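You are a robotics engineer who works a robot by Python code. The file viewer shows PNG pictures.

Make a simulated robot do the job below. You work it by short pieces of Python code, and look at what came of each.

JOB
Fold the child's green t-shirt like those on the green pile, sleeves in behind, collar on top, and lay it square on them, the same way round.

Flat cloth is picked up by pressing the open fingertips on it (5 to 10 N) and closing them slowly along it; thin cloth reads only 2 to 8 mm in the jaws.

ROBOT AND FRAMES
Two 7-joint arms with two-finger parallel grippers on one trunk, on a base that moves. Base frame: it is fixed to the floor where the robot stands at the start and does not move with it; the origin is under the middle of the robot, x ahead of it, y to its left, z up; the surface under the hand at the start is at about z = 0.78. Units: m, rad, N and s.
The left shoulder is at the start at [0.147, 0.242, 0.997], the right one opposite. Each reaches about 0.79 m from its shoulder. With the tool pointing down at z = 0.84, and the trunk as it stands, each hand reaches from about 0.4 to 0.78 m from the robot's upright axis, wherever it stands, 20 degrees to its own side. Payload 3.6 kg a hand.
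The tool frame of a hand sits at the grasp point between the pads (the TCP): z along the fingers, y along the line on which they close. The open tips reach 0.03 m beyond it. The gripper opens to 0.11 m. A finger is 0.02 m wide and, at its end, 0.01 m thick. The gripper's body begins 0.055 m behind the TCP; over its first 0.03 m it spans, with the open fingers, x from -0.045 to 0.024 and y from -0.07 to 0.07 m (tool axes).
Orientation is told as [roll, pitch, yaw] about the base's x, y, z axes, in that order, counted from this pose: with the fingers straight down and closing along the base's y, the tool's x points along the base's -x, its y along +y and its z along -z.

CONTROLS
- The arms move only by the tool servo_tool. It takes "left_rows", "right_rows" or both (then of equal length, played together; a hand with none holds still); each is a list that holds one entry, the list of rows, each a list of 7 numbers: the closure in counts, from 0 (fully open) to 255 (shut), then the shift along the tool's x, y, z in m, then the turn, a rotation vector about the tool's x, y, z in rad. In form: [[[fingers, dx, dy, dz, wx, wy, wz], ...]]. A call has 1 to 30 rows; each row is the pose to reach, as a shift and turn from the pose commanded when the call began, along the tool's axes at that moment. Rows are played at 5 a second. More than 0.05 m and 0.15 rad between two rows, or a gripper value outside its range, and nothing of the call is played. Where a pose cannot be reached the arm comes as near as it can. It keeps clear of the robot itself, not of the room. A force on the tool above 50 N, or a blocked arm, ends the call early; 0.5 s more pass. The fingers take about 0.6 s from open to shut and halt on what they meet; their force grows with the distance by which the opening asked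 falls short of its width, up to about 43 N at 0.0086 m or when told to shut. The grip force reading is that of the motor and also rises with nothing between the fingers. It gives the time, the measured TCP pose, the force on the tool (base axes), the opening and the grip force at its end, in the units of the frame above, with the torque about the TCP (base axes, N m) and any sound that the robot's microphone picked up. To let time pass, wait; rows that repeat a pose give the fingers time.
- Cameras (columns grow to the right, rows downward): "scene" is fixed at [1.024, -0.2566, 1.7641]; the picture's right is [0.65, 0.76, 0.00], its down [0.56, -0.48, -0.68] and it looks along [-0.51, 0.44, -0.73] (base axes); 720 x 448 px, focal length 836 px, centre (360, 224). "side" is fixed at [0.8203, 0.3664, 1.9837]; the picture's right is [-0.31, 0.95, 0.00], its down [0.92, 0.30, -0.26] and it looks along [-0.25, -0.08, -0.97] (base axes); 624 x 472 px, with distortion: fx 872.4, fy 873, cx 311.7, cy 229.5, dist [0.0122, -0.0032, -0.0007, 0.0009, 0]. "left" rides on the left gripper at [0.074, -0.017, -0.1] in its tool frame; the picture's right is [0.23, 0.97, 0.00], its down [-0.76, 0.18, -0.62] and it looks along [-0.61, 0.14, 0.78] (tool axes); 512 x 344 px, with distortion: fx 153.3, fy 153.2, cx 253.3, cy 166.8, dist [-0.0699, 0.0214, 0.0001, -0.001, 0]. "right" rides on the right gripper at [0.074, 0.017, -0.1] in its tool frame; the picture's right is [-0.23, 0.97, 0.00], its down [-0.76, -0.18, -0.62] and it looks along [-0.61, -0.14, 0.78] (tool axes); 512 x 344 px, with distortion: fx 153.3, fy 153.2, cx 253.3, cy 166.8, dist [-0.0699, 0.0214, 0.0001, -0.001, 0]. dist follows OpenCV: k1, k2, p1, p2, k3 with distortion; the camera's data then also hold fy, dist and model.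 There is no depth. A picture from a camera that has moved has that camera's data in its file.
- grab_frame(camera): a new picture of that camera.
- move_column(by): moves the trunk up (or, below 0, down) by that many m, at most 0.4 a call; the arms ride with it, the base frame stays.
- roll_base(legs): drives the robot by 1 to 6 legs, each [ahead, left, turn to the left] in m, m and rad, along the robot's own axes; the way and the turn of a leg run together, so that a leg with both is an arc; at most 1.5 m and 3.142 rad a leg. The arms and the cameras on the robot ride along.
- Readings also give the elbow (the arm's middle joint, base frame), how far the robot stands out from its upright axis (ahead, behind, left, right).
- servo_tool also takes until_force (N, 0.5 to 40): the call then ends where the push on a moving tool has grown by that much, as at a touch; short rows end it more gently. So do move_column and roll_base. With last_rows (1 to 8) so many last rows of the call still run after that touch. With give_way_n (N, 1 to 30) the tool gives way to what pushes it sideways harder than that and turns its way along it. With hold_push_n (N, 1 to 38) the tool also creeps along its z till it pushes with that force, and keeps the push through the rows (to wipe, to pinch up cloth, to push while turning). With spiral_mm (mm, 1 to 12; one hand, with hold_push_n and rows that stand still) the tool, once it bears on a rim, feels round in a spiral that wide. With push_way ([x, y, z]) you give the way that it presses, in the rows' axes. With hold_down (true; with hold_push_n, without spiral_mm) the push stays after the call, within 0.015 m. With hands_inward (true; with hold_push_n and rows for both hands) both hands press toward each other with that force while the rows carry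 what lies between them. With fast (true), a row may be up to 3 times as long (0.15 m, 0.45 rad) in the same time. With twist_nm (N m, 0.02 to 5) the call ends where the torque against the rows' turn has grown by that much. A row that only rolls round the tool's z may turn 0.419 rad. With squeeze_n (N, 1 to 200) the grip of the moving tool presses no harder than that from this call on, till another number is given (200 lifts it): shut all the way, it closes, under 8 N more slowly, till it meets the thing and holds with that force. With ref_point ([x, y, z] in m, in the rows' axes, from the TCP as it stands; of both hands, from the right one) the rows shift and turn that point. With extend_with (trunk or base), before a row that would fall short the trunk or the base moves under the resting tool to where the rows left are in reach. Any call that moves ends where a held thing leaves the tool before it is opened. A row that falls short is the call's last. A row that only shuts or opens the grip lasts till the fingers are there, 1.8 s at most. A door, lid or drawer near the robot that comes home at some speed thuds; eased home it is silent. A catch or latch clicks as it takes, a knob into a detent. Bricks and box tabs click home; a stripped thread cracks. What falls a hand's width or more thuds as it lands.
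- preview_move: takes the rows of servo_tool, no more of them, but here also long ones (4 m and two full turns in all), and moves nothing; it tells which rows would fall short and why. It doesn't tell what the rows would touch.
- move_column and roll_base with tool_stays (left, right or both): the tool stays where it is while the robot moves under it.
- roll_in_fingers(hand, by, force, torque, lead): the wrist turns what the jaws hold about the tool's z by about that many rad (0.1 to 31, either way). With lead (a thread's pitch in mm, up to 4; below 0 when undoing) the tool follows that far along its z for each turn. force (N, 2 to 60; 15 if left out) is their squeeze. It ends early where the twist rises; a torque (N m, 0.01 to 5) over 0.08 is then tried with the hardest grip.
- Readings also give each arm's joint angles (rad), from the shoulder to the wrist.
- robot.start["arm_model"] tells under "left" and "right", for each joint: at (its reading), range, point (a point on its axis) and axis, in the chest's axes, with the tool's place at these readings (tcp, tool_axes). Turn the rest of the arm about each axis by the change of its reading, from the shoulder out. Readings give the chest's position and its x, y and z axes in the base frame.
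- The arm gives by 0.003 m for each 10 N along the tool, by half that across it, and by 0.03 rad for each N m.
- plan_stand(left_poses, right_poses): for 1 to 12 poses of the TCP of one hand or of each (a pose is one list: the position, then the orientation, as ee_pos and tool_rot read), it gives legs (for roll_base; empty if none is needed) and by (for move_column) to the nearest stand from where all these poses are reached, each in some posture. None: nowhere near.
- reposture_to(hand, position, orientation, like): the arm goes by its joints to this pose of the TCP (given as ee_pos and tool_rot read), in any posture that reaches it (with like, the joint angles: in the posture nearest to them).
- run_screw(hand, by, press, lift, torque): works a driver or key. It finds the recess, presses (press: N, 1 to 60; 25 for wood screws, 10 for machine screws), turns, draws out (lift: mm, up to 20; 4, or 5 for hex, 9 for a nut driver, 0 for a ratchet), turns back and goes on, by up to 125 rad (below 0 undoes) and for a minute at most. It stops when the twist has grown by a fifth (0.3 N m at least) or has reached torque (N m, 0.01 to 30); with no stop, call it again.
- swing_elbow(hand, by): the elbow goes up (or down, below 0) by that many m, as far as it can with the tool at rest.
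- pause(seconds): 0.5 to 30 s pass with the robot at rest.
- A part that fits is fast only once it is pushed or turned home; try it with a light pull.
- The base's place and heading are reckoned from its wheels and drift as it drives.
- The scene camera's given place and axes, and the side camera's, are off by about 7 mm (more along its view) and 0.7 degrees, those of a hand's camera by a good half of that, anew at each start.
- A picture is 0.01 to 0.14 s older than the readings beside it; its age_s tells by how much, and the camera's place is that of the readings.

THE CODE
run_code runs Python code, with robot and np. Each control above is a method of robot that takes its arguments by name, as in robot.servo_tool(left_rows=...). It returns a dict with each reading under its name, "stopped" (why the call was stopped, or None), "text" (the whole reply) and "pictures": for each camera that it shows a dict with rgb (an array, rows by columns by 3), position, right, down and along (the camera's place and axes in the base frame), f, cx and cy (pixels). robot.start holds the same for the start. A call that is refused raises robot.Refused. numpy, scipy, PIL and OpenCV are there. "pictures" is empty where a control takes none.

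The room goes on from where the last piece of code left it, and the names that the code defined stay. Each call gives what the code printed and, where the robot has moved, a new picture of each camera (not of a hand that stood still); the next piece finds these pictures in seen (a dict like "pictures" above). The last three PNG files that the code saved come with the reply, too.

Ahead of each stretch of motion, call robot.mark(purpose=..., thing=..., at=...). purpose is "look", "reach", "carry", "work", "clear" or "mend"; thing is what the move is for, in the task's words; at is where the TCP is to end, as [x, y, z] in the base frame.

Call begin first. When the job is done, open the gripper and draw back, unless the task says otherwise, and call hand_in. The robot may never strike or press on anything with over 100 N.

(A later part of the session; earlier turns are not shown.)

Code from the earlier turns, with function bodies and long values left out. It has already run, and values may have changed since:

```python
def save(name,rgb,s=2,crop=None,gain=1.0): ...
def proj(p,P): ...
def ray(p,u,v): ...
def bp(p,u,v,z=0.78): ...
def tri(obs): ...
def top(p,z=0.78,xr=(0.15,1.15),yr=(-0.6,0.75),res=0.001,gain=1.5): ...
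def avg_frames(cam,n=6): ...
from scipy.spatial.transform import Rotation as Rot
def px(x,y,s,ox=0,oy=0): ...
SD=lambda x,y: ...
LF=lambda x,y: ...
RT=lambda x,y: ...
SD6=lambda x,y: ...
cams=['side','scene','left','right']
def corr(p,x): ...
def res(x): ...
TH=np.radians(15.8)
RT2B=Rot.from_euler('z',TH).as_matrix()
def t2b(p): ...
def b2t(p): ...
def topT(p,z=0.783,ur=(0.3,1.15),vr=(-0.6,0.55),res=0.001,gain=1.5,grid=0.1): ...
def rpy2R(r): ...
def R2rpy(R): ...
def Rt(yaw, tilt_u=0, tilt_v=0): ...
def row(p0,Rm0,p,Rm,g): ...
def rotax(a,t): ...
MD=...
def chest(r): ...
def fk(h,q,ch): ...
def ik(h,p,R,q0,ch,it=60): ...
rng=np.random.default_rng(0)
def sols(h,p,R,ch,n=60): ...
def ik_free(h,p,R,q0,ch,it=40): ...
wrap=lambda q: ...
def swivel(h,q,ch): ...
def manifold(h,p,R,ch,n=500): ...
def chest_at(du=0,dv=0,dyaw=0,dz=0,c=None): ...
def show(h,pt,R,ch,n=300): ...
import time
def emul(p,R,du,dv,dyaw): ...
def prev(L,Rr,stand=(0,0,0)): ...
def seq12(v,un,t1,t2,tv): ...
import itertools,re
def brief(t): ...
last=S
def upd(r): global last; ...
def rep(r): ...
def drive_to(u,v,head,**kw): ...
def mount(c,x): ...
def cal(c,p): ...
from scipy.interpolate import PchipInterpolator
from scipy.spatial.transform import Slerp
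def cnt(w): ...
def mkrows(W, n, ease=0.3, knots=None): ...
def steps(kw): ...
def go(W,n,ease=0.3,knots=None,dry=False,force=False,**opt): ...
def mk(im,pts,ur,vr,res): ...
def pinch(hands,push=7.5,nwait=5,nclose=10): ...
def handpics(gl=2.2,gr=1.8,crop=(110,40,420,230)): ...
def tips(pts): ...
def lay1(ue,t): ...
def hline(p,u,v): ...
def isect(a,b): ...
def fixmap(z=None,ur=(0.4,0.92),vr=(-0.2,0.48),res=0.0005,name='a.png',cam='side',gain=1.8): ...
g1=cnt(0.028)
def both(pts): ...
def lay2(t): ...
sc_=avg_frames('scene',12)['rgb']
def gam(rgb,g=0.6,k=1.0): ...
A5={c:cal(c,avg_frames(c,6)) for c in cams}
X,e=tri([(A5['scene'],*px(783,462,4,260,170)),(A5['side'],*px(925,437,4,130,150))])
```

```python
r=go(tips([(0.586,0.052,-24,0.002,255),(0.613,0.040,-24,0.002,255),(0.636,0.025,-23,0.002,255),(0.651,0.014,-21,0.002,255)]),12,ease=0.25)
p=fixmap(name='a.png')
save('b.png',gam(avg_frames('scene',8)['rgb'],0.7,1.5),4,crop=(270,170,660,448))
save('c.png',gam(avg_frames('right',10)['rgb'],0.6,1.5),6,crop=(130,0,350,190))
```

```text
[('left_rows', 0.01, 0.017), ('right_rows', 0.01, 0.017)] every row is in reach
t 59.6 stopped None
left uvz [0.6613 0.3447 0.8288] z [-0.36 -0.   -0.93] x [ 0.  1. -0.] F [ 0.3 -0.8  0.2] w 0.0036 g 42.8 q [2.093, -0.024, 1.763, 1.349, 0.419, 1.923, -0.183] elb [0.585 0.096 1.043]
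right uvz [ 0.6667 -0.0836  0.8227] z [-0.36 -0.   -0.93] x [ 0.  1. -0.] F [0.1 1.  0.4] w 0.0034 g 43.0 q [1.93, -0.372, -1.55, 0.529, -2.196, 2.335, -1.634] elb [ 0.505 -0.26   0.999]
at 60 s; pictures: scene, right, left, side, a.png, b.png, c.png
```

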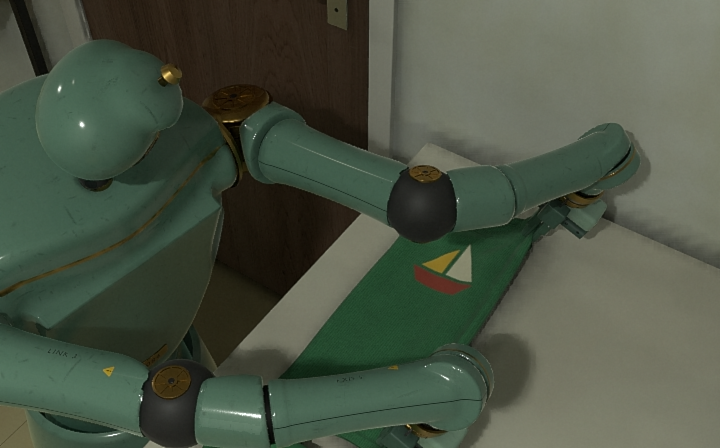

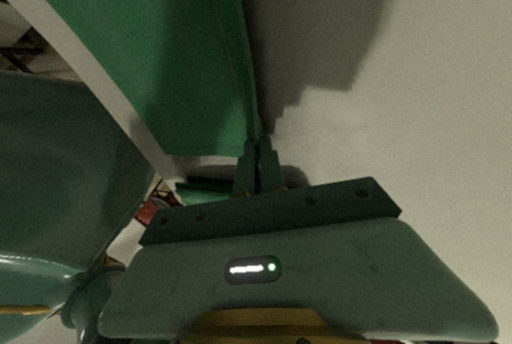

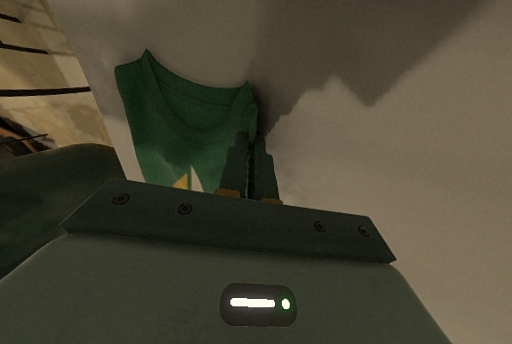

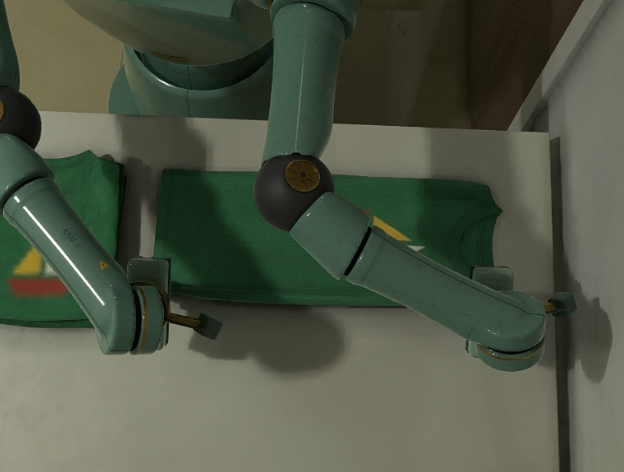

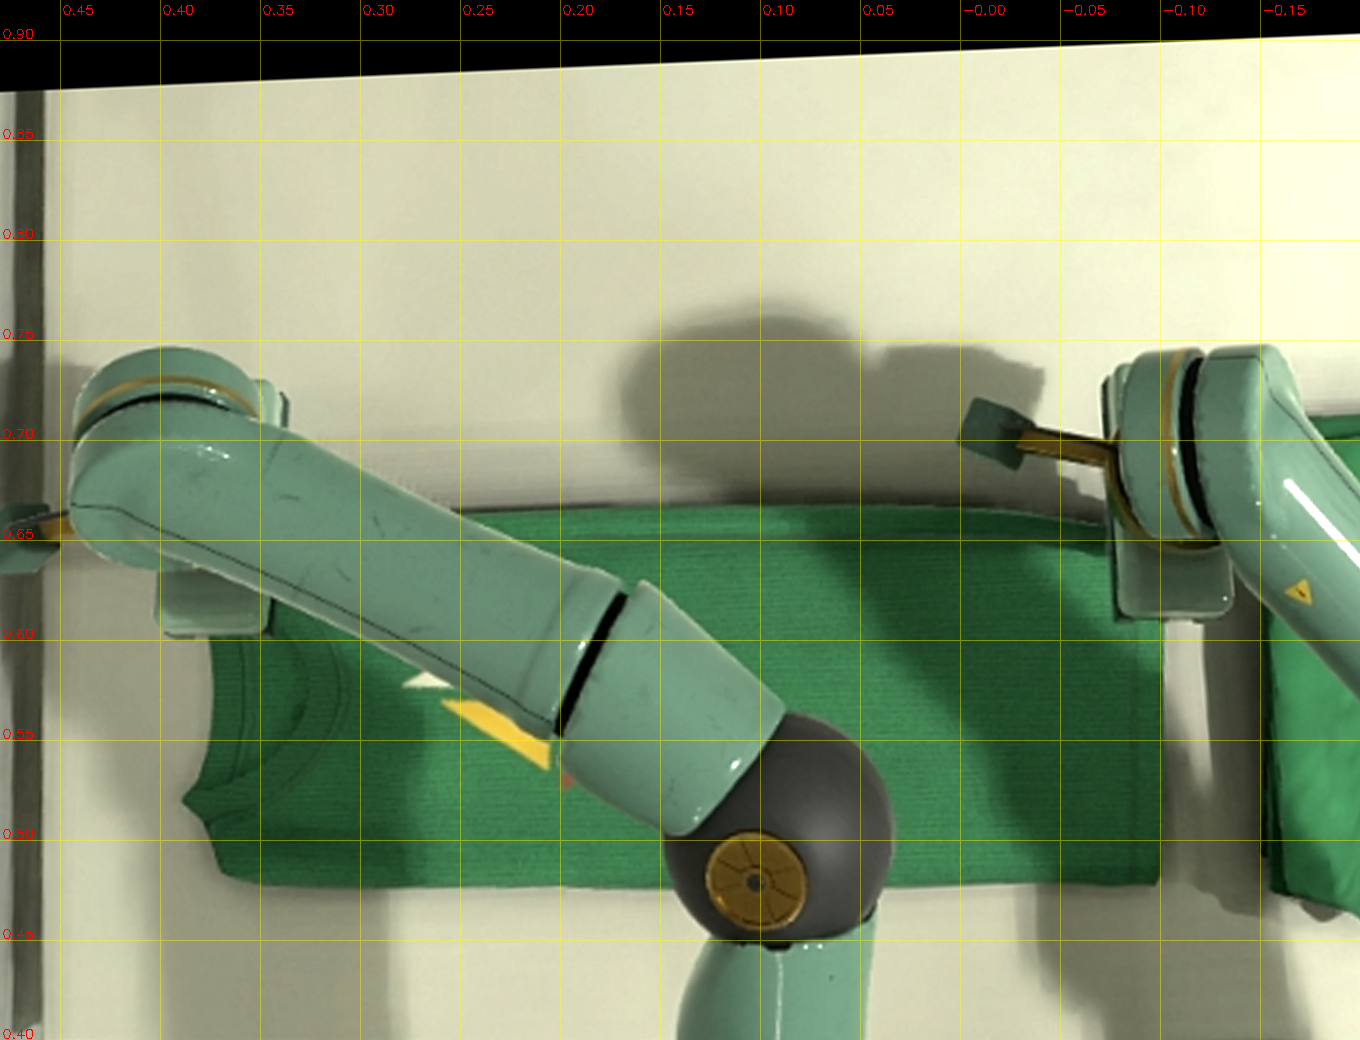

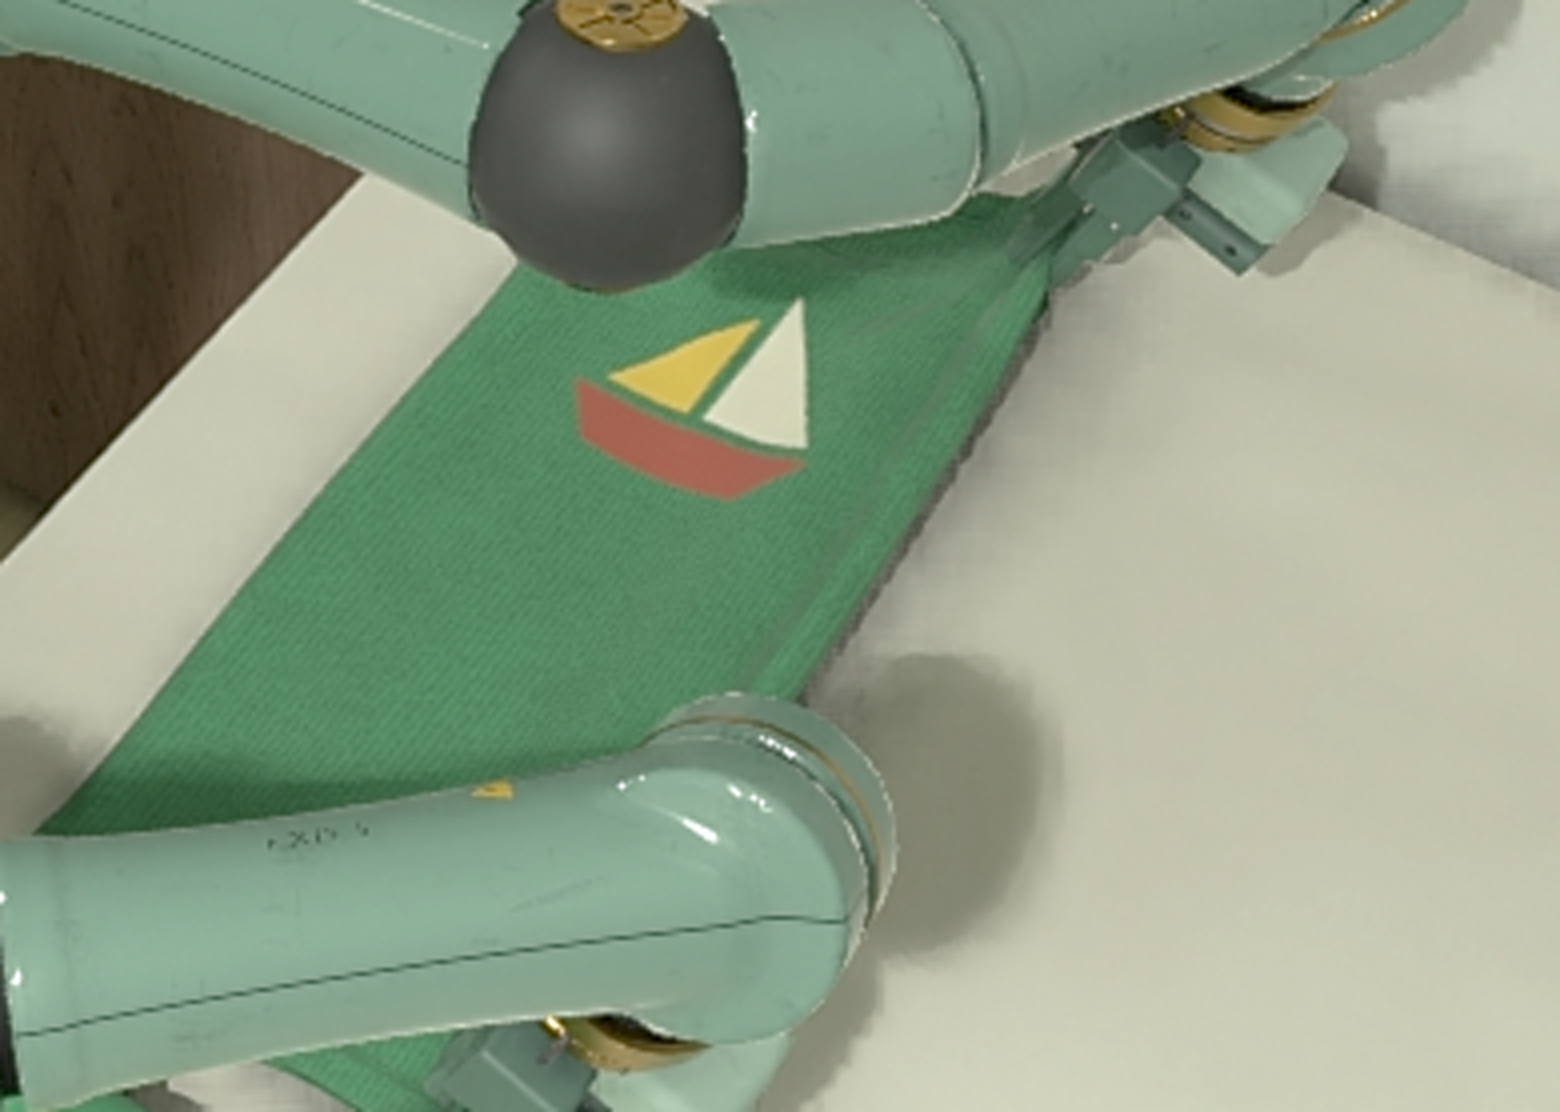

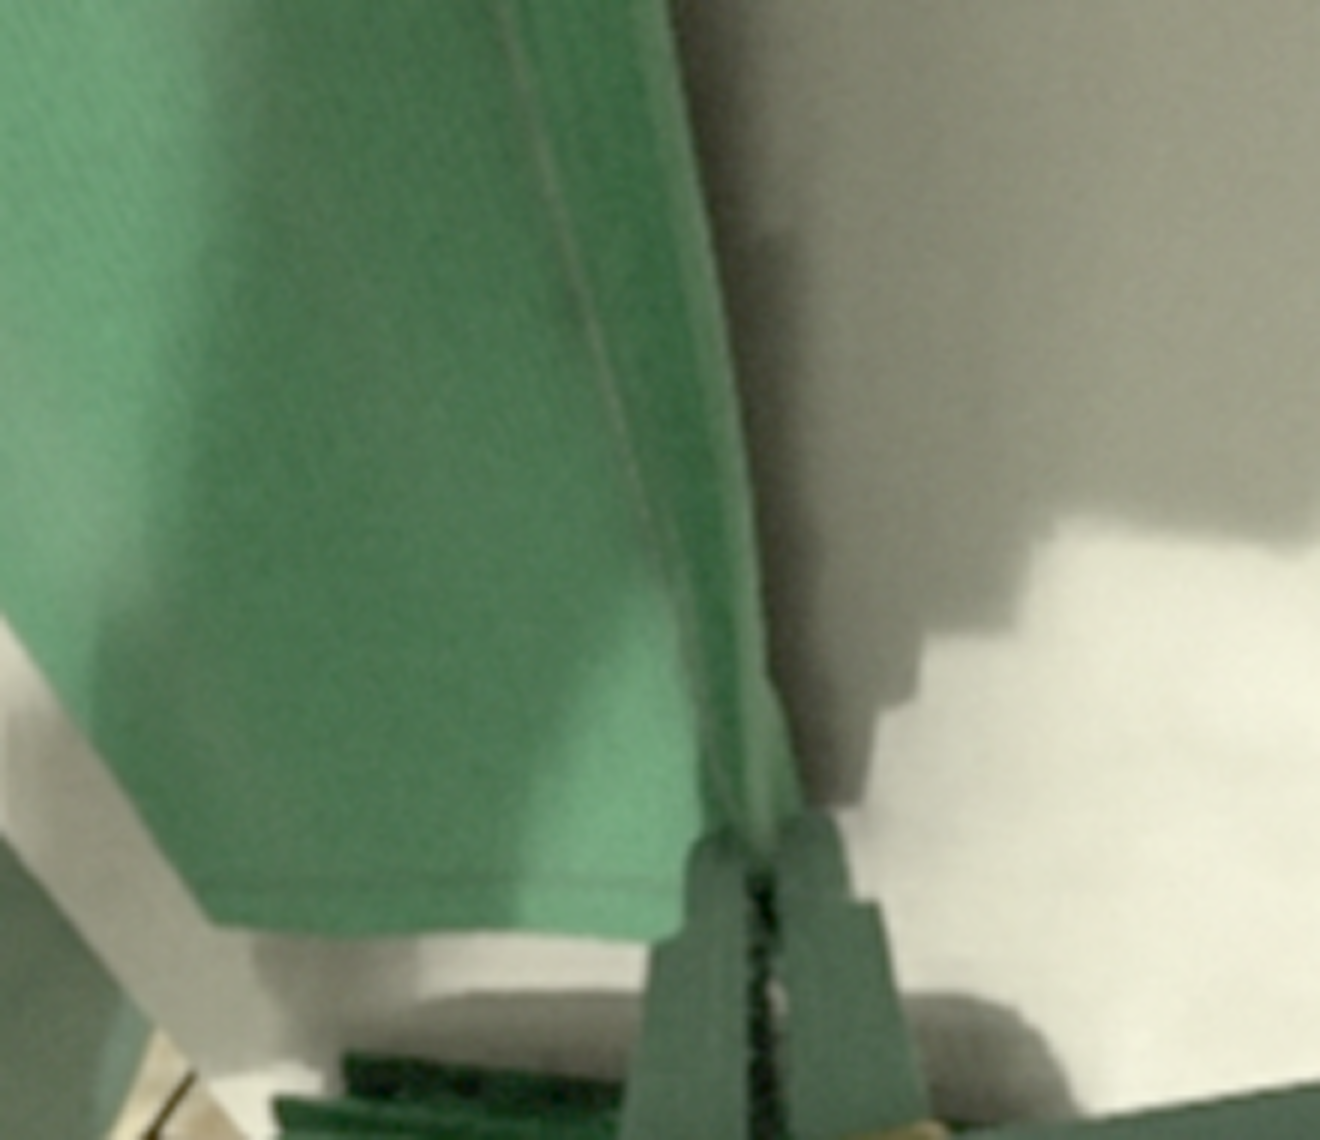

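```python
chL=(np.array([0.1287,0,1.0035]),np.array([[0.9344,0,-0.3561],[0,1,0],[0.3561,0,0.9344]]).T)
def chst(u,v,head):
    Rz=Rot.from_euler('z',TH+np.radians(head)).as_matrix(); return (Rz@chL[0]+t2b([u,v,0]),Rz@chL[1])
def tipP(p,R): return np.array(p,float)-0.03*(RT2B.T@R)[:,2]
def show2(h,tip,R,ch,n=160):
    pt=tipP(tip,R); ss=[q for q in manifold(h,t2b(pt),R,ch,n) if q[1]<1.57]
    o=[]
    for br in(True,False):
        s=sorted([q for q in ss if (q[5]>0)==br],key=lambda q:swivel(h,q,ch))
        s=[q for q in s if swivel(h,q,ch)<200]
        if s: o.append('q6%s sw %.0f-%.0f %s elb %s'%('+' if br else '-',swivel(h,s[0],ch),swivel(h,s[-1],ch),s[len(s)//2].round(2),b2t(fk(h,s[len(s)//2],ch)[2][3]).round(2)))
    print('  ',h,np.round(tip,2),' | '.join(o))
for st in[(0.07,0.03,0),(0.07,0.0,10),(0.08,-0.04,12),(0.08,0.05,-8)]:
    ch=chst(*st); print(st)
    for z in(0.786,1.05):
        show2('left',[0.655,0.137,z],Rt(-180,-3),ch); show2('right',[0.50,0.137,z],Rt(-180,10),ch)
```

```text
(0.07, 0.03, 0)
   left [0.66 0.14 0.79] q6+ sw 38-115 [ 1.82  0.44 -1.39  1.55 -2.37  2.15  0.36] elb [0.51 0.38 0.97] | q6- sw 35-125 [ 1.95  0.45 -1.56  1.55  2.27 -1.97 -1.39] elb [0.51 0.38 1.  ]
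   right [0.5  0.14 0.79] q6+ sw 27-103 [ 2.26 -0.15 -1.8   1.77 -1.92  1.54  1.44] elb [ 0.51 -0.14  1.09] | q6- sw 35-119 [ 1.74 -0.14 -1.4   1.77  2.11 -2.33 -0.45] elb [ 0.52 -0.14  0.94]
   left [0.66 0.14 1.05] q6+ sw 30-91 [ 2.55  0.27 -1.71  1.09 -1.95  2.44 -0.07] elb [0.47 0.33 1.17]
   right [0.5  0.14 1.05] q6+ sw 39-92 [ 2.57 -0.14 -1.33  1.35 -1.99  2.29  0.77] elb [ 0.46 -0.14  1.18] | q6- sw 66-78 [ 2.56 -0.14 -1.32  1.35  2.83 -2.31 -0.69] elb [ 0.46 -0.14  1.18]
(0.07, 0.0, 10)
   left [0.66 0.14 0.79] q6+ sw 39-110 [ 1.89  0.2  -1.47  1.32 -2.29  2.06  0.24] elb [0.47 0.35 0.99] | q6- sw 79-126 [ 1.75  0.17 -1.26  1.32  2.21 -2.3  -1.38] elb [0.47 0.34 0.95]
   right [0.5  0.14 0.79] q6+ sw 12-106 [ 2.17 -0.   -1.75  1.86 -2.07  1.69  1.51] elb [ 0.55 -0.13  1.06] | q6- sw 14-119 [ 1.97  0.02 -1.58  1.86  2.1  -2.   -0.47] elb [ 0.56 -0.14  1.01]
   left [0.66 0.14 1.05] q6+ sw 28-89 [ 2.52 -0.01 -1.71  0.77 -2.01  2.51 -0.34] elb [0.44 0.28 1.17] | q6- sw 19-26 [ 2.75 -0.13 -2.4   0.77 -2.76 -2.18 -1.95] elb [0.4  0.24 1.21]
   right [0.5  0.14 1.05] q6+ sw 41-88 [ 2.67  0.01 -1.49  1.46 -1.77  2.15  0.93] elb [ 0.48 -0.15  1.21]
(0.08, -0.04, 12)
   left [0.66 0.14 0.79] q6+ sw 38-105 [ 1.99  0.26 -1.63  1.37 -2.08  1.91  0.28] elb [0.46 0.34 1.01] | q6- sw 46-128 [ 1.87  0.26 -1.44  1.37  2.25 -2.1  -1.53] elb [0.46 0.34 0.98]
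   right [0.5  0.14 0.79] q6+ sw 41-106 [ 2.03 -0.07 -1.63  1.76 -2.25  1.9   1.43] elb [ 0.56 -0.13  1.03] | q6- sw 23-120 [ 2.08 -0.07 -1.67  1.76  2.11 -1.83 -0.52] elb [ 0.56 -0.13  1.04]
   left [0.66 0.14 1.05] q6+ sw 24-88 [ 2.54  0.06 -1.75  0.85 -1.94  2.46 -0.34] elb [0.43 0.27 1.17] | q6- sw 21-21 [ 2.81 -0.11 -2.5   0.85 -2.73 -2.1  -2.09] elb [0.39 0.22 1.22]
   right [0.5  0.14 1.05] q6+ sw 40-88 [ 2.58 -0.1  -1.38  1.35 -1.98  2.31  0.9 ] elb [ 0.5  -0.14  1.19]
(0.08, 0.05, -8)
   left [0.66 0.14 0.79] q6+ sw 43-115 [ 1.9   0.66 -1.5   1.76 -2.21  2.02  0.57] elb [0.54 0.4  0.99] | q6- sw 55-122 [ 1.62  0.6  -1.12  1.76  2.34 -2.44 -0.98] elb [0.54 0.38 0.92]
   right [0.5  0.14 0.79] q6+ sw 39-109 [ 2.02 -0.24 -1.61  1.7  -2.27  1.87  1.21] elb [ 0.5  -0.15  1.02] | q6- sw 48-124 [ 1.86 -0.24 -1.5   1.7   2.06 -2.11 -0.64] elb [ 0.5  -0.15  0.98]
   left [0.66 0.14 1.05] q6+ sw 56-93 [ 2.51  0.49 -1.57  1.33 -2.13  2.59  0.03] elb [0.52 0.36 1.15]
   right [0.5  0.14 1.05] q6+ sw 57-86 [ 2.55 -0.26 -1.25  1.28 -2.07  2.34  0.67] elb [ 0.44 -0.14  1.17] | q6- sw 68-84 [ 2.54 -0.26 -1.24  1.28  2.8  -2.35 -0.74] elb [ 0.44 -0.14  1.17]
at 60 s; pictures: none, as the robot has not moved
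```

```python
def track(h,q0,poses,ch,lam=1e-4):
    q=np.array(q0,float);Q=[];E=[]
    for p,R in poses:
        q,e=ik(h,p,R,q,ch,it=12);Q.append(q.copy());E.append(e)
    return np.array(Q),np.array(E)
def dense(p0,R0_,W,n):
    pts=np.array([p0]+[np.array(w[0],float) for w in W]);Rs=[R0_]+[w[1] for w in W]
    L=[max(np.linalg.norm(pts[i+1]-pts[i]),Rot.from_matrix(Rs[i].T@Rs[i+1]).magnitude()/3,0.005) for i in range(len(W))]
    k=np.r_[0,np.cumsum(L)];k/=k[-1];ss=np.linspace(0,1,n+1)[1:]
    return list(zip(t2b(PchipInterpolator(k,pts)(ss)),Slerp(k,Rot.from_matrix(np.array(Rs)))(ss).as_matrix())),sum(L)
ch=chest(last)
qa=[2.234,-0.314,1.096,2.049,0.093,2.438,0.298]; p,R,_,_=fk('left',qa,ch)
Q,E=track('left',qa,dense(b2t(p),R,[([0.615,0.326,0.915],Rt(-80)),([0.624,0.338,0.85],Rt(-90))],20)[0],ch); print(Q[-1].round(3),'real [1.749,-0.113,1.25,1.829,0.728,2.454,-0.899]')
qa=[2.494,-0.047,1.717,1.328,0.361,1.953,-0.169]; p,R,_,_=fk('left',qa,ch)
Q,E=track('left',qa,dense(b2t(p),R,[([0.58,0.341,0.90],Rt(-90,13)),([0.485,0.341,0.8255],Rt(-90,24))],20)[0],ch); print(Q[-1].round(3),'real [2.608,0.133,1.826,2.456,1.293,1.374,-1.281]')
qa=[2.576,0.265,-1.485,1.782,-1.595,2.058,-2.258]; p,R,_,_=fk('right',qa,ch)
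Q,E=track('right',qa,dense(b2t(p),R,[([0.612,-0.093,0.915],Rt(-80)),([0.624,-0.085,0.85],Rt(-90))],20)[0],ch); print(Q[-1].round(3),'real [2.166,-0.07,-1.71,1.384,-1.857,1.763,-0.838]')
print(swivel('left',last['left_joint angles'],ch))
```

```text
[ 2.025 -0.167  1.532  1.828  0.832  1.952 -0.588] real [1.749,-0.113,1.25,1.829,0.728,2.454,-0.899]
[ 2.598  0.13   1.831  2.454  1.3    1.374 -1.272] real [2.608,0.133,1.826,2.456,1.293,1.374,-1.281]
[ 2.153 -0.071 -1.706  1.379 -1.873  1.769 -0.838] real [2.166,-0.07,-1.71,1.384,-1.857,1.763,-0.838]
284.13888008306225
at 60 s; pictures: none, as the robot has not moved
```

```python
x_,y_,th_=last['robot x, y, heading']; st0=np.r_[b2t([x_,y_,0])[:2],np.degrees(th_-TH)]; print(st0)
st1=np.array([0.08,-0.04,12.])
HL=(tipP([0.655,0.137,0.83],Rt(-180,-3)),Rt(-180,-3))
def simL(WA,WC,verbose=False):
    q=np.array(last['left_joint angles']);ch=chst(*st0);p,R,_,_=fk('left',q,ch)
    PA,LA=dense(b2t(p),R,WA,22);Q,E=track('left',q,PA,ch)
    el=[b2t(fk('left',a,ch)[2][3]) for a in Q];Qs=list(Q);Es=list(E);q=Q[-1]
    for s in np.linspace(0,1,9)[1:]:
        c=chst(*(st0+(st1-st0)*s));q,e=ik('left',*PA[-1],q,c,12);Qs.append(q);Es.append(e);el.append(b2t(fk('left',q,c)[2][3]))
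    PC,LC=dense(WA[-1][0],WA[-1][1],WC,16);Q,E=track('left',q,PC,c)
    Qs+=list(Q);Es+=list(E);el+=[b2t(fk('left',a,c)[2][3]) for a in Q]
    Qs,Es,el=map(np.array,(Qs,Es,el))
    if verbose:
        for i in range(0,len(Qs),2): print(i,Qs[i].round(2),el[i].round(2),round(Es[i],4))
    return Qs,Es,el,LA+LC
t0=time.time();out=[]
for (u,v,z),tu,tv,yaw in itertools.product([(0.72,0.14,1.0),(0.78,0.12,1.05),(0.70,0.10,1.08),(0.76,0.08,1.0),(0.66,0.14,1.1)],[30,50,70],[-20,0,20],[-120,-170]):
    WA=[([0.67,0.34,0.87],Rt(-90,-18)),([u,v,z],Rt(yaw,tu,tv))]
    Qs,Es,el,L=simL(WA,[HL])
    out.append((Es.max(),Qs[-1][2],el[:,2].min(),el[:,1].min(),np.abs(np.diff(Qs,axis=0)).max(),L,(u,v,z,tu,tv,yaw)))
for o in sorted(out,key=lambda o:(o[1]>0,o[0]>0.002,-o[2]))[:25]: print(np.round(o[:6],3),o[6])
print(time.time()-t0)
```

```text
[ 0.09558046 -0.0992755  -8.2369571 ]
[ 0.053 -0.779  0.842 -0.022  0.361  1.133] (0.78, 0.12, 1.05, 70, 20, -120)
[ 2.480e-01  2.377e+00  1.064e+00 -2.000e-03  2.950e-01  1.167e+00] (0.72, 0.14, 1.0, 70, -20, -170)
[ 0.282  2.372  1.064 -0.004  0.278  1.167] (0.78, 0.12, 1.05, 70, -20, -170)
[0.275 2.495 1.063 0.003 0.606 1.131] (0.76, 0.08, 1.0, 70, 0, -170)
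[ 0.221  2.502  1.063 -0.006  0.872  1.131] (0.72, 0.14, 1.0, 70, 0, -170)
[0.196 2.524 1.063 0.003 0.507 1.167] (0.7, 0.1, 1.08, 70, -20, -170)
[ 0.352  2.508  1.063 -0.003  1.15   1.142] (0.72, 0.14, 1.0, 70, 20, -170)
[2.060e-01 2.535e+00 1.063e+00 1.000e-03 7.540e-01 1.131e+00] (0.78, 0.12, 1.05, 70, 0, -170)
[0.58  1.793 1.063 0.005 0.295 1.167] (0.66, 0.14, 1.1, 70, -20, -170)
[ 2.700e-01  2.479e+00  1.063e+00 -1.000e-03  6.200e-01  1.142e+00] (0.78, 0.12, 1.05, 70, 20, -170)
[0.247 2.473 1.063 0.006 0.589 1.131] (0.7, 0.1, 1.08, 70, 0, -170)
[ 0.346  2.414  1.063 -0.005  1.22   1.142] (0.7, 0.1, 1.08, 70, 20, -170)
[0.574 1.839 1.062 0.004 0.303 1.131] (0.66, 0.14, 1.1, 70, 0, -170)
[0.28  2.464 1.062 0.007 1.152 1.142] (0.66, 0.14, 1.1, 70, 20, -170)
[0.217 2.476 1.062 0.    0.225 0.99 ] (0.76, 0.08, 1.0, 50, -20, -170)
[ 3.160e-01  2.272e+00  1.062e+00 -1.000e-03  1.610e-01  9.900e-01] (0.72, 0.14, 1.0, 50, -20, -170)
[3.080e-01 2.306e+00 1.062e+00 2.000e-03 1.550e-01 9.900e-01] (0.78, 0.12, 1.05, 50, -20, -170)
[ 2.440e-01  2.526e+00  1.061e+00 -2.000e-03  7.880e-01  9.460e-01] (0.76, 0.08, 1.0, 50, 0, -170)
[2.030e-01 2.513e+00 1.061e+00 1.000e-03 5.110e-01 9.460e-01] (0.72, 0.14, 1.0, 50, 0, -170)
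[1.940e-01 2.526e+00 1.061e+00 1.000e-03 4.820e-01 9.900e-01] (0.7, 0.1, 1.08, 50, -20, -170)
[ 2.830e-01  2.532e+00  1.061e+00 -2.000e-03  8.090e-01  9.630e-01] (0.76, 0.08, 1.0, 50, 20, -170)
[ 2.440e-01  2.488e+00  1.061e+00 -2.000e-03  5.250e-01  9.630e-01] (0.72, 0.14, 1.0, 50, 20, -170)
[0.448 1.779 1.061 0.003 0.344 0.99 ] (0.66, 0.14, 1.1, 50, -20, -170)
[2.120e-01 2.506e+00 1.061e+00 1.000e-03 4.390e-01 9.460e-01] (0.78, 0.12, 1.05, 50, 0, -170)
[ 2.520e-01  2.479e+00  1.061e+00 -1.000e-03  4.890e-01  9.630e-01] (0.78, 0.12, 1.05, 50, 20, -170)
10.292965412139893
at 60 s; pictures: none, as the robot has not moved
```

```python
ch=chst(*st0)
q=np.array(last['left_joint angles']);p,R,_,_=fk('left',q,ch)
REL=[([0.672,0.345,0.862],Rt(-90,-18)),([0.68,0.29,0.94],Rt(-105,0))]
Q,E=track('left',q,dense(b2t(p),R,REL,12)[0],ch);qS=Q[-1];pS=fk('left',qS,ch)[0];print(qS.round(2))
def hop(qS,qE,ch,n=15):
    P=[];el=[];wr=[]
    for s in np.linspace(0,1,n):
        p,R,pts,_=fk('left',qS+(qE-qS)*s,ch);P.append(p);el.append(pts[3]);wr.append(pts[5])
    P=np.array(P);a=P[-1]-P[0];t=np.clip((P-P[0])@a/(a@a),0,1)
    return np.linalg.norm(P-P[0]-t[:,None]*a,axis=1).max(),b2t(P),b2t(np.array(el)),b2t(np.array(wr))
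def rest(qE,verbose=False):
    p,R,_,_=fk('left',qE,ch);q=qE.copy();Es=[];el=[];Qs=[]
    for s in np.linspace(0,1,7)[1:]:
        c=chst(*(st0+(st1-st0)*s));q,e=ik('left',p,R,q,c,12);Es.append(e);el.append(b2t(fk('left',q,c)[2][3]));Qs.append(q)
    PC,LC=dense(b2t(p),R,[HL],10);Q,E=track('left',q,PC,c)
    return np.array(Qs+list(Q)),max(max(Es),E.max()),np.array(el+[b2t(fk('left',a,c)[2][3]) for a in Q]),LC
t0=time.time();out=[]
for (u,v,z),tu,tv in itertools.product([(0.70,0.14,1.0),(0.72,0.14,1.08),(0.68,0.14,1.12),(0.76,0.14,1.05),(0.70,0.14,0.95)],[0,15,30,45],[-20,0]):
    R=Rt(-175,tu,tv);ss=[a for a in manifold('left',t2b([u,v,z]),R,ch,70) if a[1]<1.5 and a[5]>0 and -1.9<a[2]<0.1]
    got=set()
    for a in ss:
        k=round(a[2]/0.3)
        if k in got: continue
        got.add(k);dev,P,el,wr=hop(qS,a,ch)
        if dev>0.3: continue
        Qs,e,el2,LC=rest(a)
        out.append((dev,e,min(el[:,2].min(),el2[:,2].min()),P[:,1].max(),np.linalg.norm(np.diff(P,axis=0),axis=1).sum()+LC,Qs[-1][2],(u,v,z,tu,tv),a))
for o in sorted(out,key=lambda o:(o[1]>0.002,o[0]))[:25]: print(np.round(o[:6],3),o[6],o[7].round(2))
print(time.time()-t0)
```

```text
[ 2.41 -0.24  1.74  1.61  0.54  1.83 -0.44]
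[ 0.216  0.063  0.898  0.417  0.873 -0.744] (0.76, 0.14, 1.05, 45, -20) [ 1.46  0.51  0.02  1.87  2.69  2.82 -0.67]
[ 0.265  0.049  0.866  0.48   1.075 -0.814] (0.7, 0.14, 0.95, 45, 0) [ 1.18  0.81 -0.24  2.28  2.83  2.63 -0.25]
8.446909666061401
at 60 s; pictures: none, as the robot has not moved
```

```python
from scipy.optimize import minimize
hull=np.array([[0,0.04,0.03],[0,-0.04,0.03],[0.1,-0.035,-0.115],[0.1,0.0,-0.115],[0.024,0.07,-0.06],[0.024,-0.07,-0.06],[-0.045,0.07,-0.06],[-0.045,-0.07,-0.06]])
def hop2(qS,qE,ch,n=9):
    P=[];H=[];el=[];wr=[]
    for s in np.linspace(0,1,n):
        p,R,pts,_=fk('left',qS+(qE-qS)*s,ch);P.append(p);H.append(p+hull@R.T);el.append(pts[3]);wr.append(pts[5])
    P=np.array(P);a=P[-1]-P[0];t=np.clip((P-P[0])@a/(a@a),0,1)
    H=b2t(np.vstack(H));el=b2t(np.array(el));wr=b2t(np.array(wr))
    return dict(dev=np.linalg.norm(P-P[0]-t[:,None]*a,axis=1).max(),sink=min(P[0,2],P[-1,2])-P[:,2].min(),L=np.linalg.norm(np.diff(P,axis=0),axis=1).sum(),vmax=max(H[:,1].max(),wr[:,1].max()+0.06,el[:,1].max()+0.055),umax=H[:,0].max(),zmin=min(H[:,2].min(),el[:,2].min()-0.055,wr[:,2].min()-0.06),vmin=min(H[:,1].min(),el[:,1].min()-0.055),P=b2t(P))
REL=[([0.672,0.345,0.862],Rt(-90,-18)),([0.69,0.30,0.93],Rt(-90,0))]
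q=np.array(last['left_joint angles']);p,R,_,_=fk('left',q,ch)
Q,E=track('left',q,dense(b2t(p),R,REL,12)[0],ch);qS=Q[-1]
pE,RE=t2b([0.66,0.137,0.93]),Rt(-180,-3)
ss=sorted([a for a in manifold('left',pE,RE,ch,250) if a[1]<1.5 and a[5]>0 and a[2]<0],key=lambda a:a[2])
for a in ss[::max(1,len(ss)//6)]: print(a.round(2),round(swivel('left',a,ch)),b2t(fk('left',a,ch)[2][3]).round(2))
qE=min(ss,key=lambda a:abs(swivel('left',a,ch)-80))
d=hop2(qS,qE,ch,15);print('direct',{k:round(v,3) for k,v in d.items() if k!='P'})
rg=MD['left']['rng']
def cost(v):
    c=100*(np.maximum(0,rg[:,0]+0.15-v).sum()+np.maximum(0,v-rg[:,1]+0.15).sum())
    for a,b in((qS,v),(v,qE)):
        d=hop2(a,b,ch)
        c+=d['L']+0.05*np.linalg.norm(b-a)+30*(max(0,d['dev']-0.14)+max(0,d['sink']-0.02)+max(0,d['vmax']-0.425)+max(0,d['umax']-0.95)+max(0,0.85-d['zmin']))
    return c
t0=time.time();best=[]
for i in range(6):
    v0=(qS+qE)/2+rng.normal(0,0.25,7);v0[5]=rng.uniform(-0.5,1.5);v0[0]-=0.4
    s=minimize(cost,v0,method='Nelder-Mead',options=dict(maxfev=900,adaptive=True));best.append((s.fun,s.x))
for f,v in sorted(best,key=lambda b:b[0]):
    print(round(f,3),v.round(2),b2t(fk('left',v,ch)[0]).round(2),[{k:round(float(x),2) for k,x in hop2(a,b,ch).items() if k!='P'} for a,b in((qS,v),(v,qE))])
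print(time.time()-t0,qS.round(2),qE.round(2))
```

```text
[ 2.93  0.82 -2.54  1.82 -1.45  1.64  0.26] 59 [0.45 0.31 1.17]
[ 2.56  1.01 -1.99  1.82 -1.86  2.02  0.22] 81 [0.47 0.34 1.1 ]
[ 2.29  1.05 -1.64  1.82 -2.1   2.25  0.14] 91 [0.48 0.35 1.06]
[ 2.11  1.04 -1.4   1.82 -2.27  2.42  0.05] 98 [0.49 0.35 1.03]
[ 2.05  1.04 -1.33  1.82 -2.34  2.48  0.01] 100 [0.49 0.34 1.03]
[ 1.96  1.02 -1.21  1.82 -2.46  2.59 -0.07] 104 [0.5  0.34 1.01]
[ 1.85  0.99 -1.06  1.82 -2.67  2.78 -0.22] 109 [0.5  0.34 1.  ]
direct {'dev': np.float64(0.565), 'sink': np.float64(0.0), 'L': np.float64(1.531), 'vmax': np.float64(0.469), 'umax': np.float64(0.766), 'zmin': np.float64(0.9), 'vmin': np.float64(-0.082)}
1.9 [ 1.53 -0.25 -0.18  2.34 -1.24  2.71 -0.13] [0.35 0.06 1.04] [{'dev': 0.15, 'sink': 0.0, 'L': 0.57, 'vmax': 0.42, 'umax': 0.76, 'zmin': 0.85, 'vmin': -0.06}, {'dev': 0.15, 'sink': 0.0, 'L': 0.52, 'vmax': 0.4, 'umax': 0.77, 'zmin': 0.85, 'vmin': -0.17}]
10.016 [ 1.7   1.01  0.46  2.36 -2.71  0.93  0.66] [0.36 0.26 1.41] [{'dev': 0.25, 'sink': 0.0, 'L': 0.85, 'vmax': 0.5, 'umax': 0.76, 'zmin': 0.9, 'vmin': -0.01}, {'dev': 0.22, 'sink': 0.0, 'L': 0.79, 'vmax': 0.42, 'umax': 0.77, 'zmin': 0.9, 'vmin': -0.02}]
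10.259 [ 1.71 -0.18 -1.29  2.36  0.48  0.56  1.67] [ 0.17 -0.15  1.15] [{'dev': 0.35, 'sink': 0.0, 'L': 1.14, 'vmax': 0.46, 'umax': 0.76, 'zmin': 0.88, 'vmin': -0.24}, {'dev': 0.16, 'sink': 0.02, 'L': 0.72, 'vmax': 0.4, 'umax': 0.77, 'zmin': 0.87, 'vmin': -0.24}]
10.906 [ 2.01 -0.25  0.09  2.36 -0.19  0.22 -0.01] [0.23 0.16 1.35] [{'dev': 0.19, 'sink': 0.0, 'L': 0.78, 'vmax': 0.47, 'umax': 0.76, 'zmin': 0.9, 'vmin': -0.05}, {'dev': 0.34, 'sink': 0.0, 'L': 1.04, 'vmax': 0.4, 'umax': 0.77, 'zmin': 0.9, 'vmin': -0.22}]
11.432 [ 1.96 -0.25  0.08  2.35 -2.65  0.12 -0.02] [0.28 0.14 1.4 ] [{'dev': 0.18, 'sink': 0.0, 'L': 0.84, 'vmax': 0.44, 'umax': 0.76, 'zmin': 0.9, 'vmin': -0.05}, {'dev': 0.39, 'sink': 0.0, 'L': 1.13, 'vmax': 0.4, 'umax': 0.77, 'zmin': 0.9, 'vmin': -0.28}]
11.573 [ 1.78  0.2   0.09  2.36 -2.71  0.1   0.32] [0.34 0.14 1.39] [{'dev': 0.22, 'sink': 0.0, 'L': 0.86, 'vmax': 0.46, 'umax': 0.76, 'zmin': 0.9, 'vmin': -0.01}, {'dev': 0.33, 'sink': 0.0, 'L': 0.98, 'vmax': 0.4, 'umax': 0.77, 'zmin': 0.9, 'vmin': -0.21}]
12.87814998626709 [ 2.32 -0.2   1.67  1.55  0.58  1.9  -0.22] [ 2.56  1.01 -1.99  1.82 -1.86  2.02  0.22]
at 60 s; pictures: none, as the robot has not moved
```

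```python
print(prev([([0.67,0.345,0.87],Rt(-90,-15)),([0.69,0.22,1.0],Rt(-110,0)),([0.70,0.0,0.95],Rt(-190,0))],[([0.665,-0.09,0.87],Rt(-90,-10)),([0.504,-0.24,0.95],Rt(-180,10))]))
def cost(v):
    c=100*(np.maximum(0,rg[:,0]+0.15-v).sum()+np.maximum(0,v-rg[:,1]+0.15).sum())
    for a,b in((qS,v),(v,qE)):
        d=hop2(a,b,ch)
        c+=d['L']+0.05*np.linalg.norm(b-a)+20*(max(0,d['dev']-0.17)+max(0,d['sink']-0.02)+max(0,d['vmax']-0.425)+max(0,d['umax']-0.97)+max(0,0.85-d['zmin'])+max(0,0.55-d['P'][:,0].min()))
    return c
t0=time.time();best=[]
for i in range(10):
    v0=np.array([2.2,0.0,0.0,0.4,-0.8,0.3,0.0])+rng.normal(0,1,7)*[0.15,0.1,0.7,0.15,1.2,0.4,0.3]; v0[3]=abs(v0[3])+0.1
    s=minimize(cost,v0,method='Nelder-Mead',options=dict(maxfev=1100,adaptive=True,initial_simplex=np.vstack([v0,v0+0.25*np.eye(7)])));best.append((s.fun,s.x))
best.sort(key=lambda b:b[0])
for f,v in best[:6]:
    print(round(f,3),v.round(2),b2t(fk('left',v,ch)[0]).round(2),[{k:round(float(x),2) for k,x in hop2(a,b,ch).items() if k!='P'} for a,b in((qS,v),(v,qE))])
print(time.time()-t0)
```

```text
Traceback (most recent call last):
  File "code40", line 2, in <module>
    print(prev([([0.67,0.345,0.87],Rt(-90,-15)),([0.69,0.22,1.0],Rt(-110,0)),([0.70,0.0,0.95],Rt(-190,0))],[([0.665,-0.09,0.87],Rt(-90,-10)),([0.504,-0.24,0.95],Rt(-180,10))]))
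          ~~~~^^^^^^^^^^^^^^^^^^^^^^^^^^^^^^^^^^^^^^^^^^^^^^^^^^^^^^^^^^^^^^^^^^^^^^^^^^^^^^^^^^^^^^^^^^^^^^^^^^^^^^^^^^^^^^^^^^^^^^^^^^^^^^^^^^^^^^^^^^^^^^^^^^^^^^^^^^^^^^^^^
  File "code8", line 9, in prev
    return robot.preview_move(**kw)['text']
           ~~~~~~~~~~~~~~~~~~^^^^^^
Refused: give rows for one hand, or as many for the one as for the other
at 60 s; pictures: none, as the robot has not moved
```

```python
print(prev([([0.67,0.345,0.87],Rt(-90,-15)),([0.69,0.22,1.0],Rt(-110,0)),([0.70,0.0,0.95],Rt(-190,0))],[([0.665,-0.09,0.87],Rt(-90,-10)),([0.504,-0.24,0.95],Rt(-180,10)),([0.504,-0.24,0.95],Rt(-180,10))]))
def cost(v):
    c=100*(np.maximum(0,rg[:,0]+0.15-v).sum()+np.maximum(0,v-rg[:,1]+0.15).sum())
    for a,b in((qS,v),(v,qE)):
        d=hop2(a,b,ch)
        c+=d['L']+0.05*np.linalg.norm(b-a)+20*(max(0,d['dev']-0.17)+max(0,d['sink']-0.02)+max(0,d['vmax']-0.425)+max(0,d['umax']-0.97)+max(0,0.85-d['zmin'])+max(0,0.55-d['P'][:,0].min()))
    return c
t0=time.time();best=[]
for i in range(10):
    v0=np.array([2.2,0.0,0.0,0.4,-0.8,0.3,0.0])+rng.normal(0,1,7)*[0.15,0.1,0.7,0.15,1.2,0.4,0.3]; v0[3]=abs(v0[3])+0.1
    s=minimize(cost,v0,method='Nelder-Mead',options=dict(maxfev=1100,adaptive=True,initial_simplex=np.vstack([v0,v0+0.25*np.eye(7)])));best.append((s.fun,s.x))
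best.sort(key=lambda b:b[0])
for f,v in best[:6]:
    print(round(f,3),v.round(2),b2t(fk('left',v,ch)[0]).round(2),[{k:round(float(x),2) for k,x in hop2(a,b,ch).items() if k!='P'} for a,b in((qS,v),(v,qE))])
print(time.time()-t0)
```

```text
left hand would fall short: row 3 (row 3: joint 1, 2, 3 at its end (1 is at the shoulder); short by 0.092 m and 0.559 rad; the last pose is in reach with the trunk moved by -0.05 m; with extend_with the robot looks for a place from which the rows are in reach)
1.379 [ 1.54 -0.1   0.17  1.03 -1.3   2.69 -1.24] [0.65 0.06 1.14] [{'dev': 0.17, 'sink': 0.0, 'L': 0.52, 'vmax': 0.41, 'umax': 0.8, 'zmin': 0.85, 'vmin': -0.02}, {'dev': 0.16, 'sink': 0.0, 'L': 0.55, 'vmax': 0.4, 'umax': 0.8, 'zmin': 0.85, 'vmin': -0.12}]
1.395 [ 1.61 -0.17  0.25  0.4  -1.37  2.71 -0.37] [ 0.76 -0.    1.08] [{'dev': 0.17, 'sink': 0.0, 'L': 0.55, 'vmax': 0.4, 'umax': 0.86, 'zmin': 0.85, 'vmin': -0.12}, {'dev': 0.17, 'sink': 0.0, 'L': 0.54, 'vmax': 0.4, 'umax': 0.86, 'zmin': 0.85, 'vmin': -0.12}]
1.416 [ 1.85  0.01  0.42  0.47 -1.49  2.71  0.31] [0.73 0.1  1.2 ] [{'dev': 0.17, 'sink': 0.0, 'L': 0.52, 'vmax': 0.41, 'umax': 0.83, 'zmin': 0.9, 'vmin': -0.01}, {'dev': 0.17, 'sink': 0.0, 'L': 0.59, 'vmax': 0.4, 'umax': 0.83, 'zmin': 0.9, 'vmin': -0.08}]
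1.419 [ 1.89  0.47 -1.44  0.18  0.33  2.71  0.3 ] [0.78 0.26 1.15] [{'dev': 0.17, 'sink': 0.0, 'L': 0.59, 'vmax': 0.42, 'umax': 0.87, 'zmin': 0.9, 'vmin': -0.01}, {'dev': 0.17, 'sink': 0.0, 'L': 0.5, 'vmax': 0.4, 'umax': 0.87, 'zmin': 0.9, 'vmin': -0.01}]
1.431 [ 1.94  0.09  0.45  0.23 -1.49  2.71  0.25] [0.76 0.13 1.21] [{'dev': 0.17, 'sink': 0.0, 'L': 0.52, 'vmax': 0.41, 'umax': 0.85, 'zmin': 0.9, 'vmin': -0.01}, {'dev': 0.17, 'sink': 0.0, 'L': 0.6, 'vmax': 0.4, 'umax': 0.85, 'zmin': 0.9, 'vmin': -0.05}]
1.453 [ 1.93  0.02  0.31  0.21 -1.32  2.71  1.12] [0.76 0.1  1.2 ] [{'dev': 0.17, 'sink': 0.0, 'L': 0.53, 'vmax': 0.4, 'umax': 0.86, 'zmin': 0.9, 'vmin': -0.01}, {'dev': 0.17, 'sink': 0.0, 'L': 0.6, 'vmax': 0.4, 'umax': 0.86, 'zmin': 0.9, 'vmin': -0.07}]
21.935874462127686
at 60 s; pictures: scene, side
```

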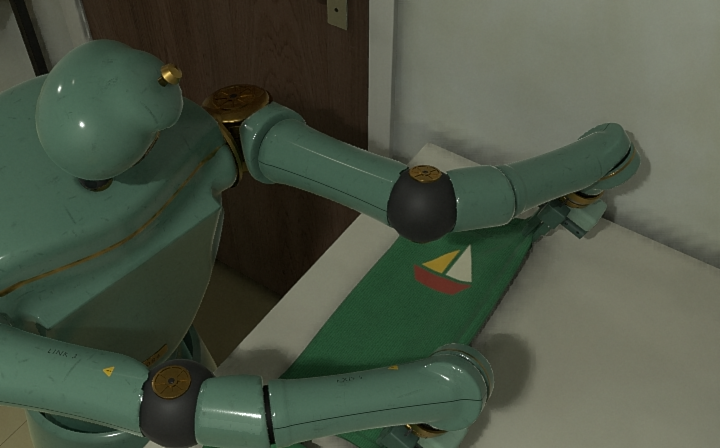

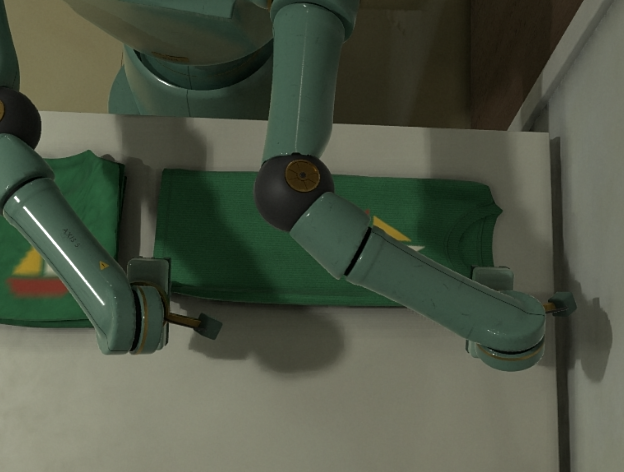

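```python
robot.mark(purpose='clear',thing="child's green t-shirt, far fold",at=list(map(float,t2b([0.69,0.30,0.93]))))
r=go(tips([(0.652,0.017,-21,0.002,g1)]),3,ease=0.01)
g2=cnt(0.05)
W=tips([(0.664,0.045,-16,0.003,cnt(0.036))])
W['left']+=[([0.684,0.325,0.90],Rt(-90,-6),g2),([0.69,0.30,0.93],Rt(-90,0),g2)]
W['right']+=[([0.63,-0.125,0.915],Rt(-125,-2),g2),([0.505,-0.205,0.93],Rt(-200,10,-3),g2)]
r=go(W,19,ease=0.2)
p=fixmap(name='a.png')
save('b.png',gam(avg_frames('scene',8)['rgb'],0.7,1.5),4,crop=(270,170,660,448))
```

```text
[('left_rows', 0.001, 0.002), ('right_rows', 0.001, 0.002)] every row is in reach
t 60.5 stopped None
left uvz [0.663  0.3452 0.8314] z [-0.36  0.   -0.93] x [-0.  1.  0.] F [ 0.1 -0.2  0.1] w 0.0276 g 0.1 q [2.093, -0.023, 1.759, 1.335, 0.405, 1.934, -0.176] elb [0.585 0.096 1.043]
right uvz [ 0.6679 -0.0847  0.8256] z [-0.36 -0.   -0.93] x [-0.  1. -0.] F [-0.3  0.5  0.3] w 0.0283 g 0.0 q [1.939, -0.375, -1.559, 0.518, -2.192, 2.344, -1.656] elb [ 0.504 -0.259  1.001]
[('left_rows', 0.017, 0.056), ('right_rows', 0.019, 0.13)] every row is in reach
t 65.5 stopped None
left uvz [0.6901 0.3    0.9301] z [-0.  0. -1.] x [0. 1. 0.] F [ 0.2  0.  -0.1] w 0.0496 g 0.1 q [2.33, -0.206, 1.681, 1.562, 0.578, 1.881, -0.222] elb [0.557 0.043 1.116]
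right uvz [ 0.5052 -0.2046  0.9296] z [ 0.17 -0.05 -0.98] x [ 0.92 -0.34  0.18] F [0.3 0.2 0.2] w 0.0493 g 0.0 q [2.051, 0.321, -1.246, 2.169, -2.347, 2.4, 1.159] elb [ 0.497 -0.474  1.043]
at 65 s; pictures: scene, right, left, side, a.png, b.png
```

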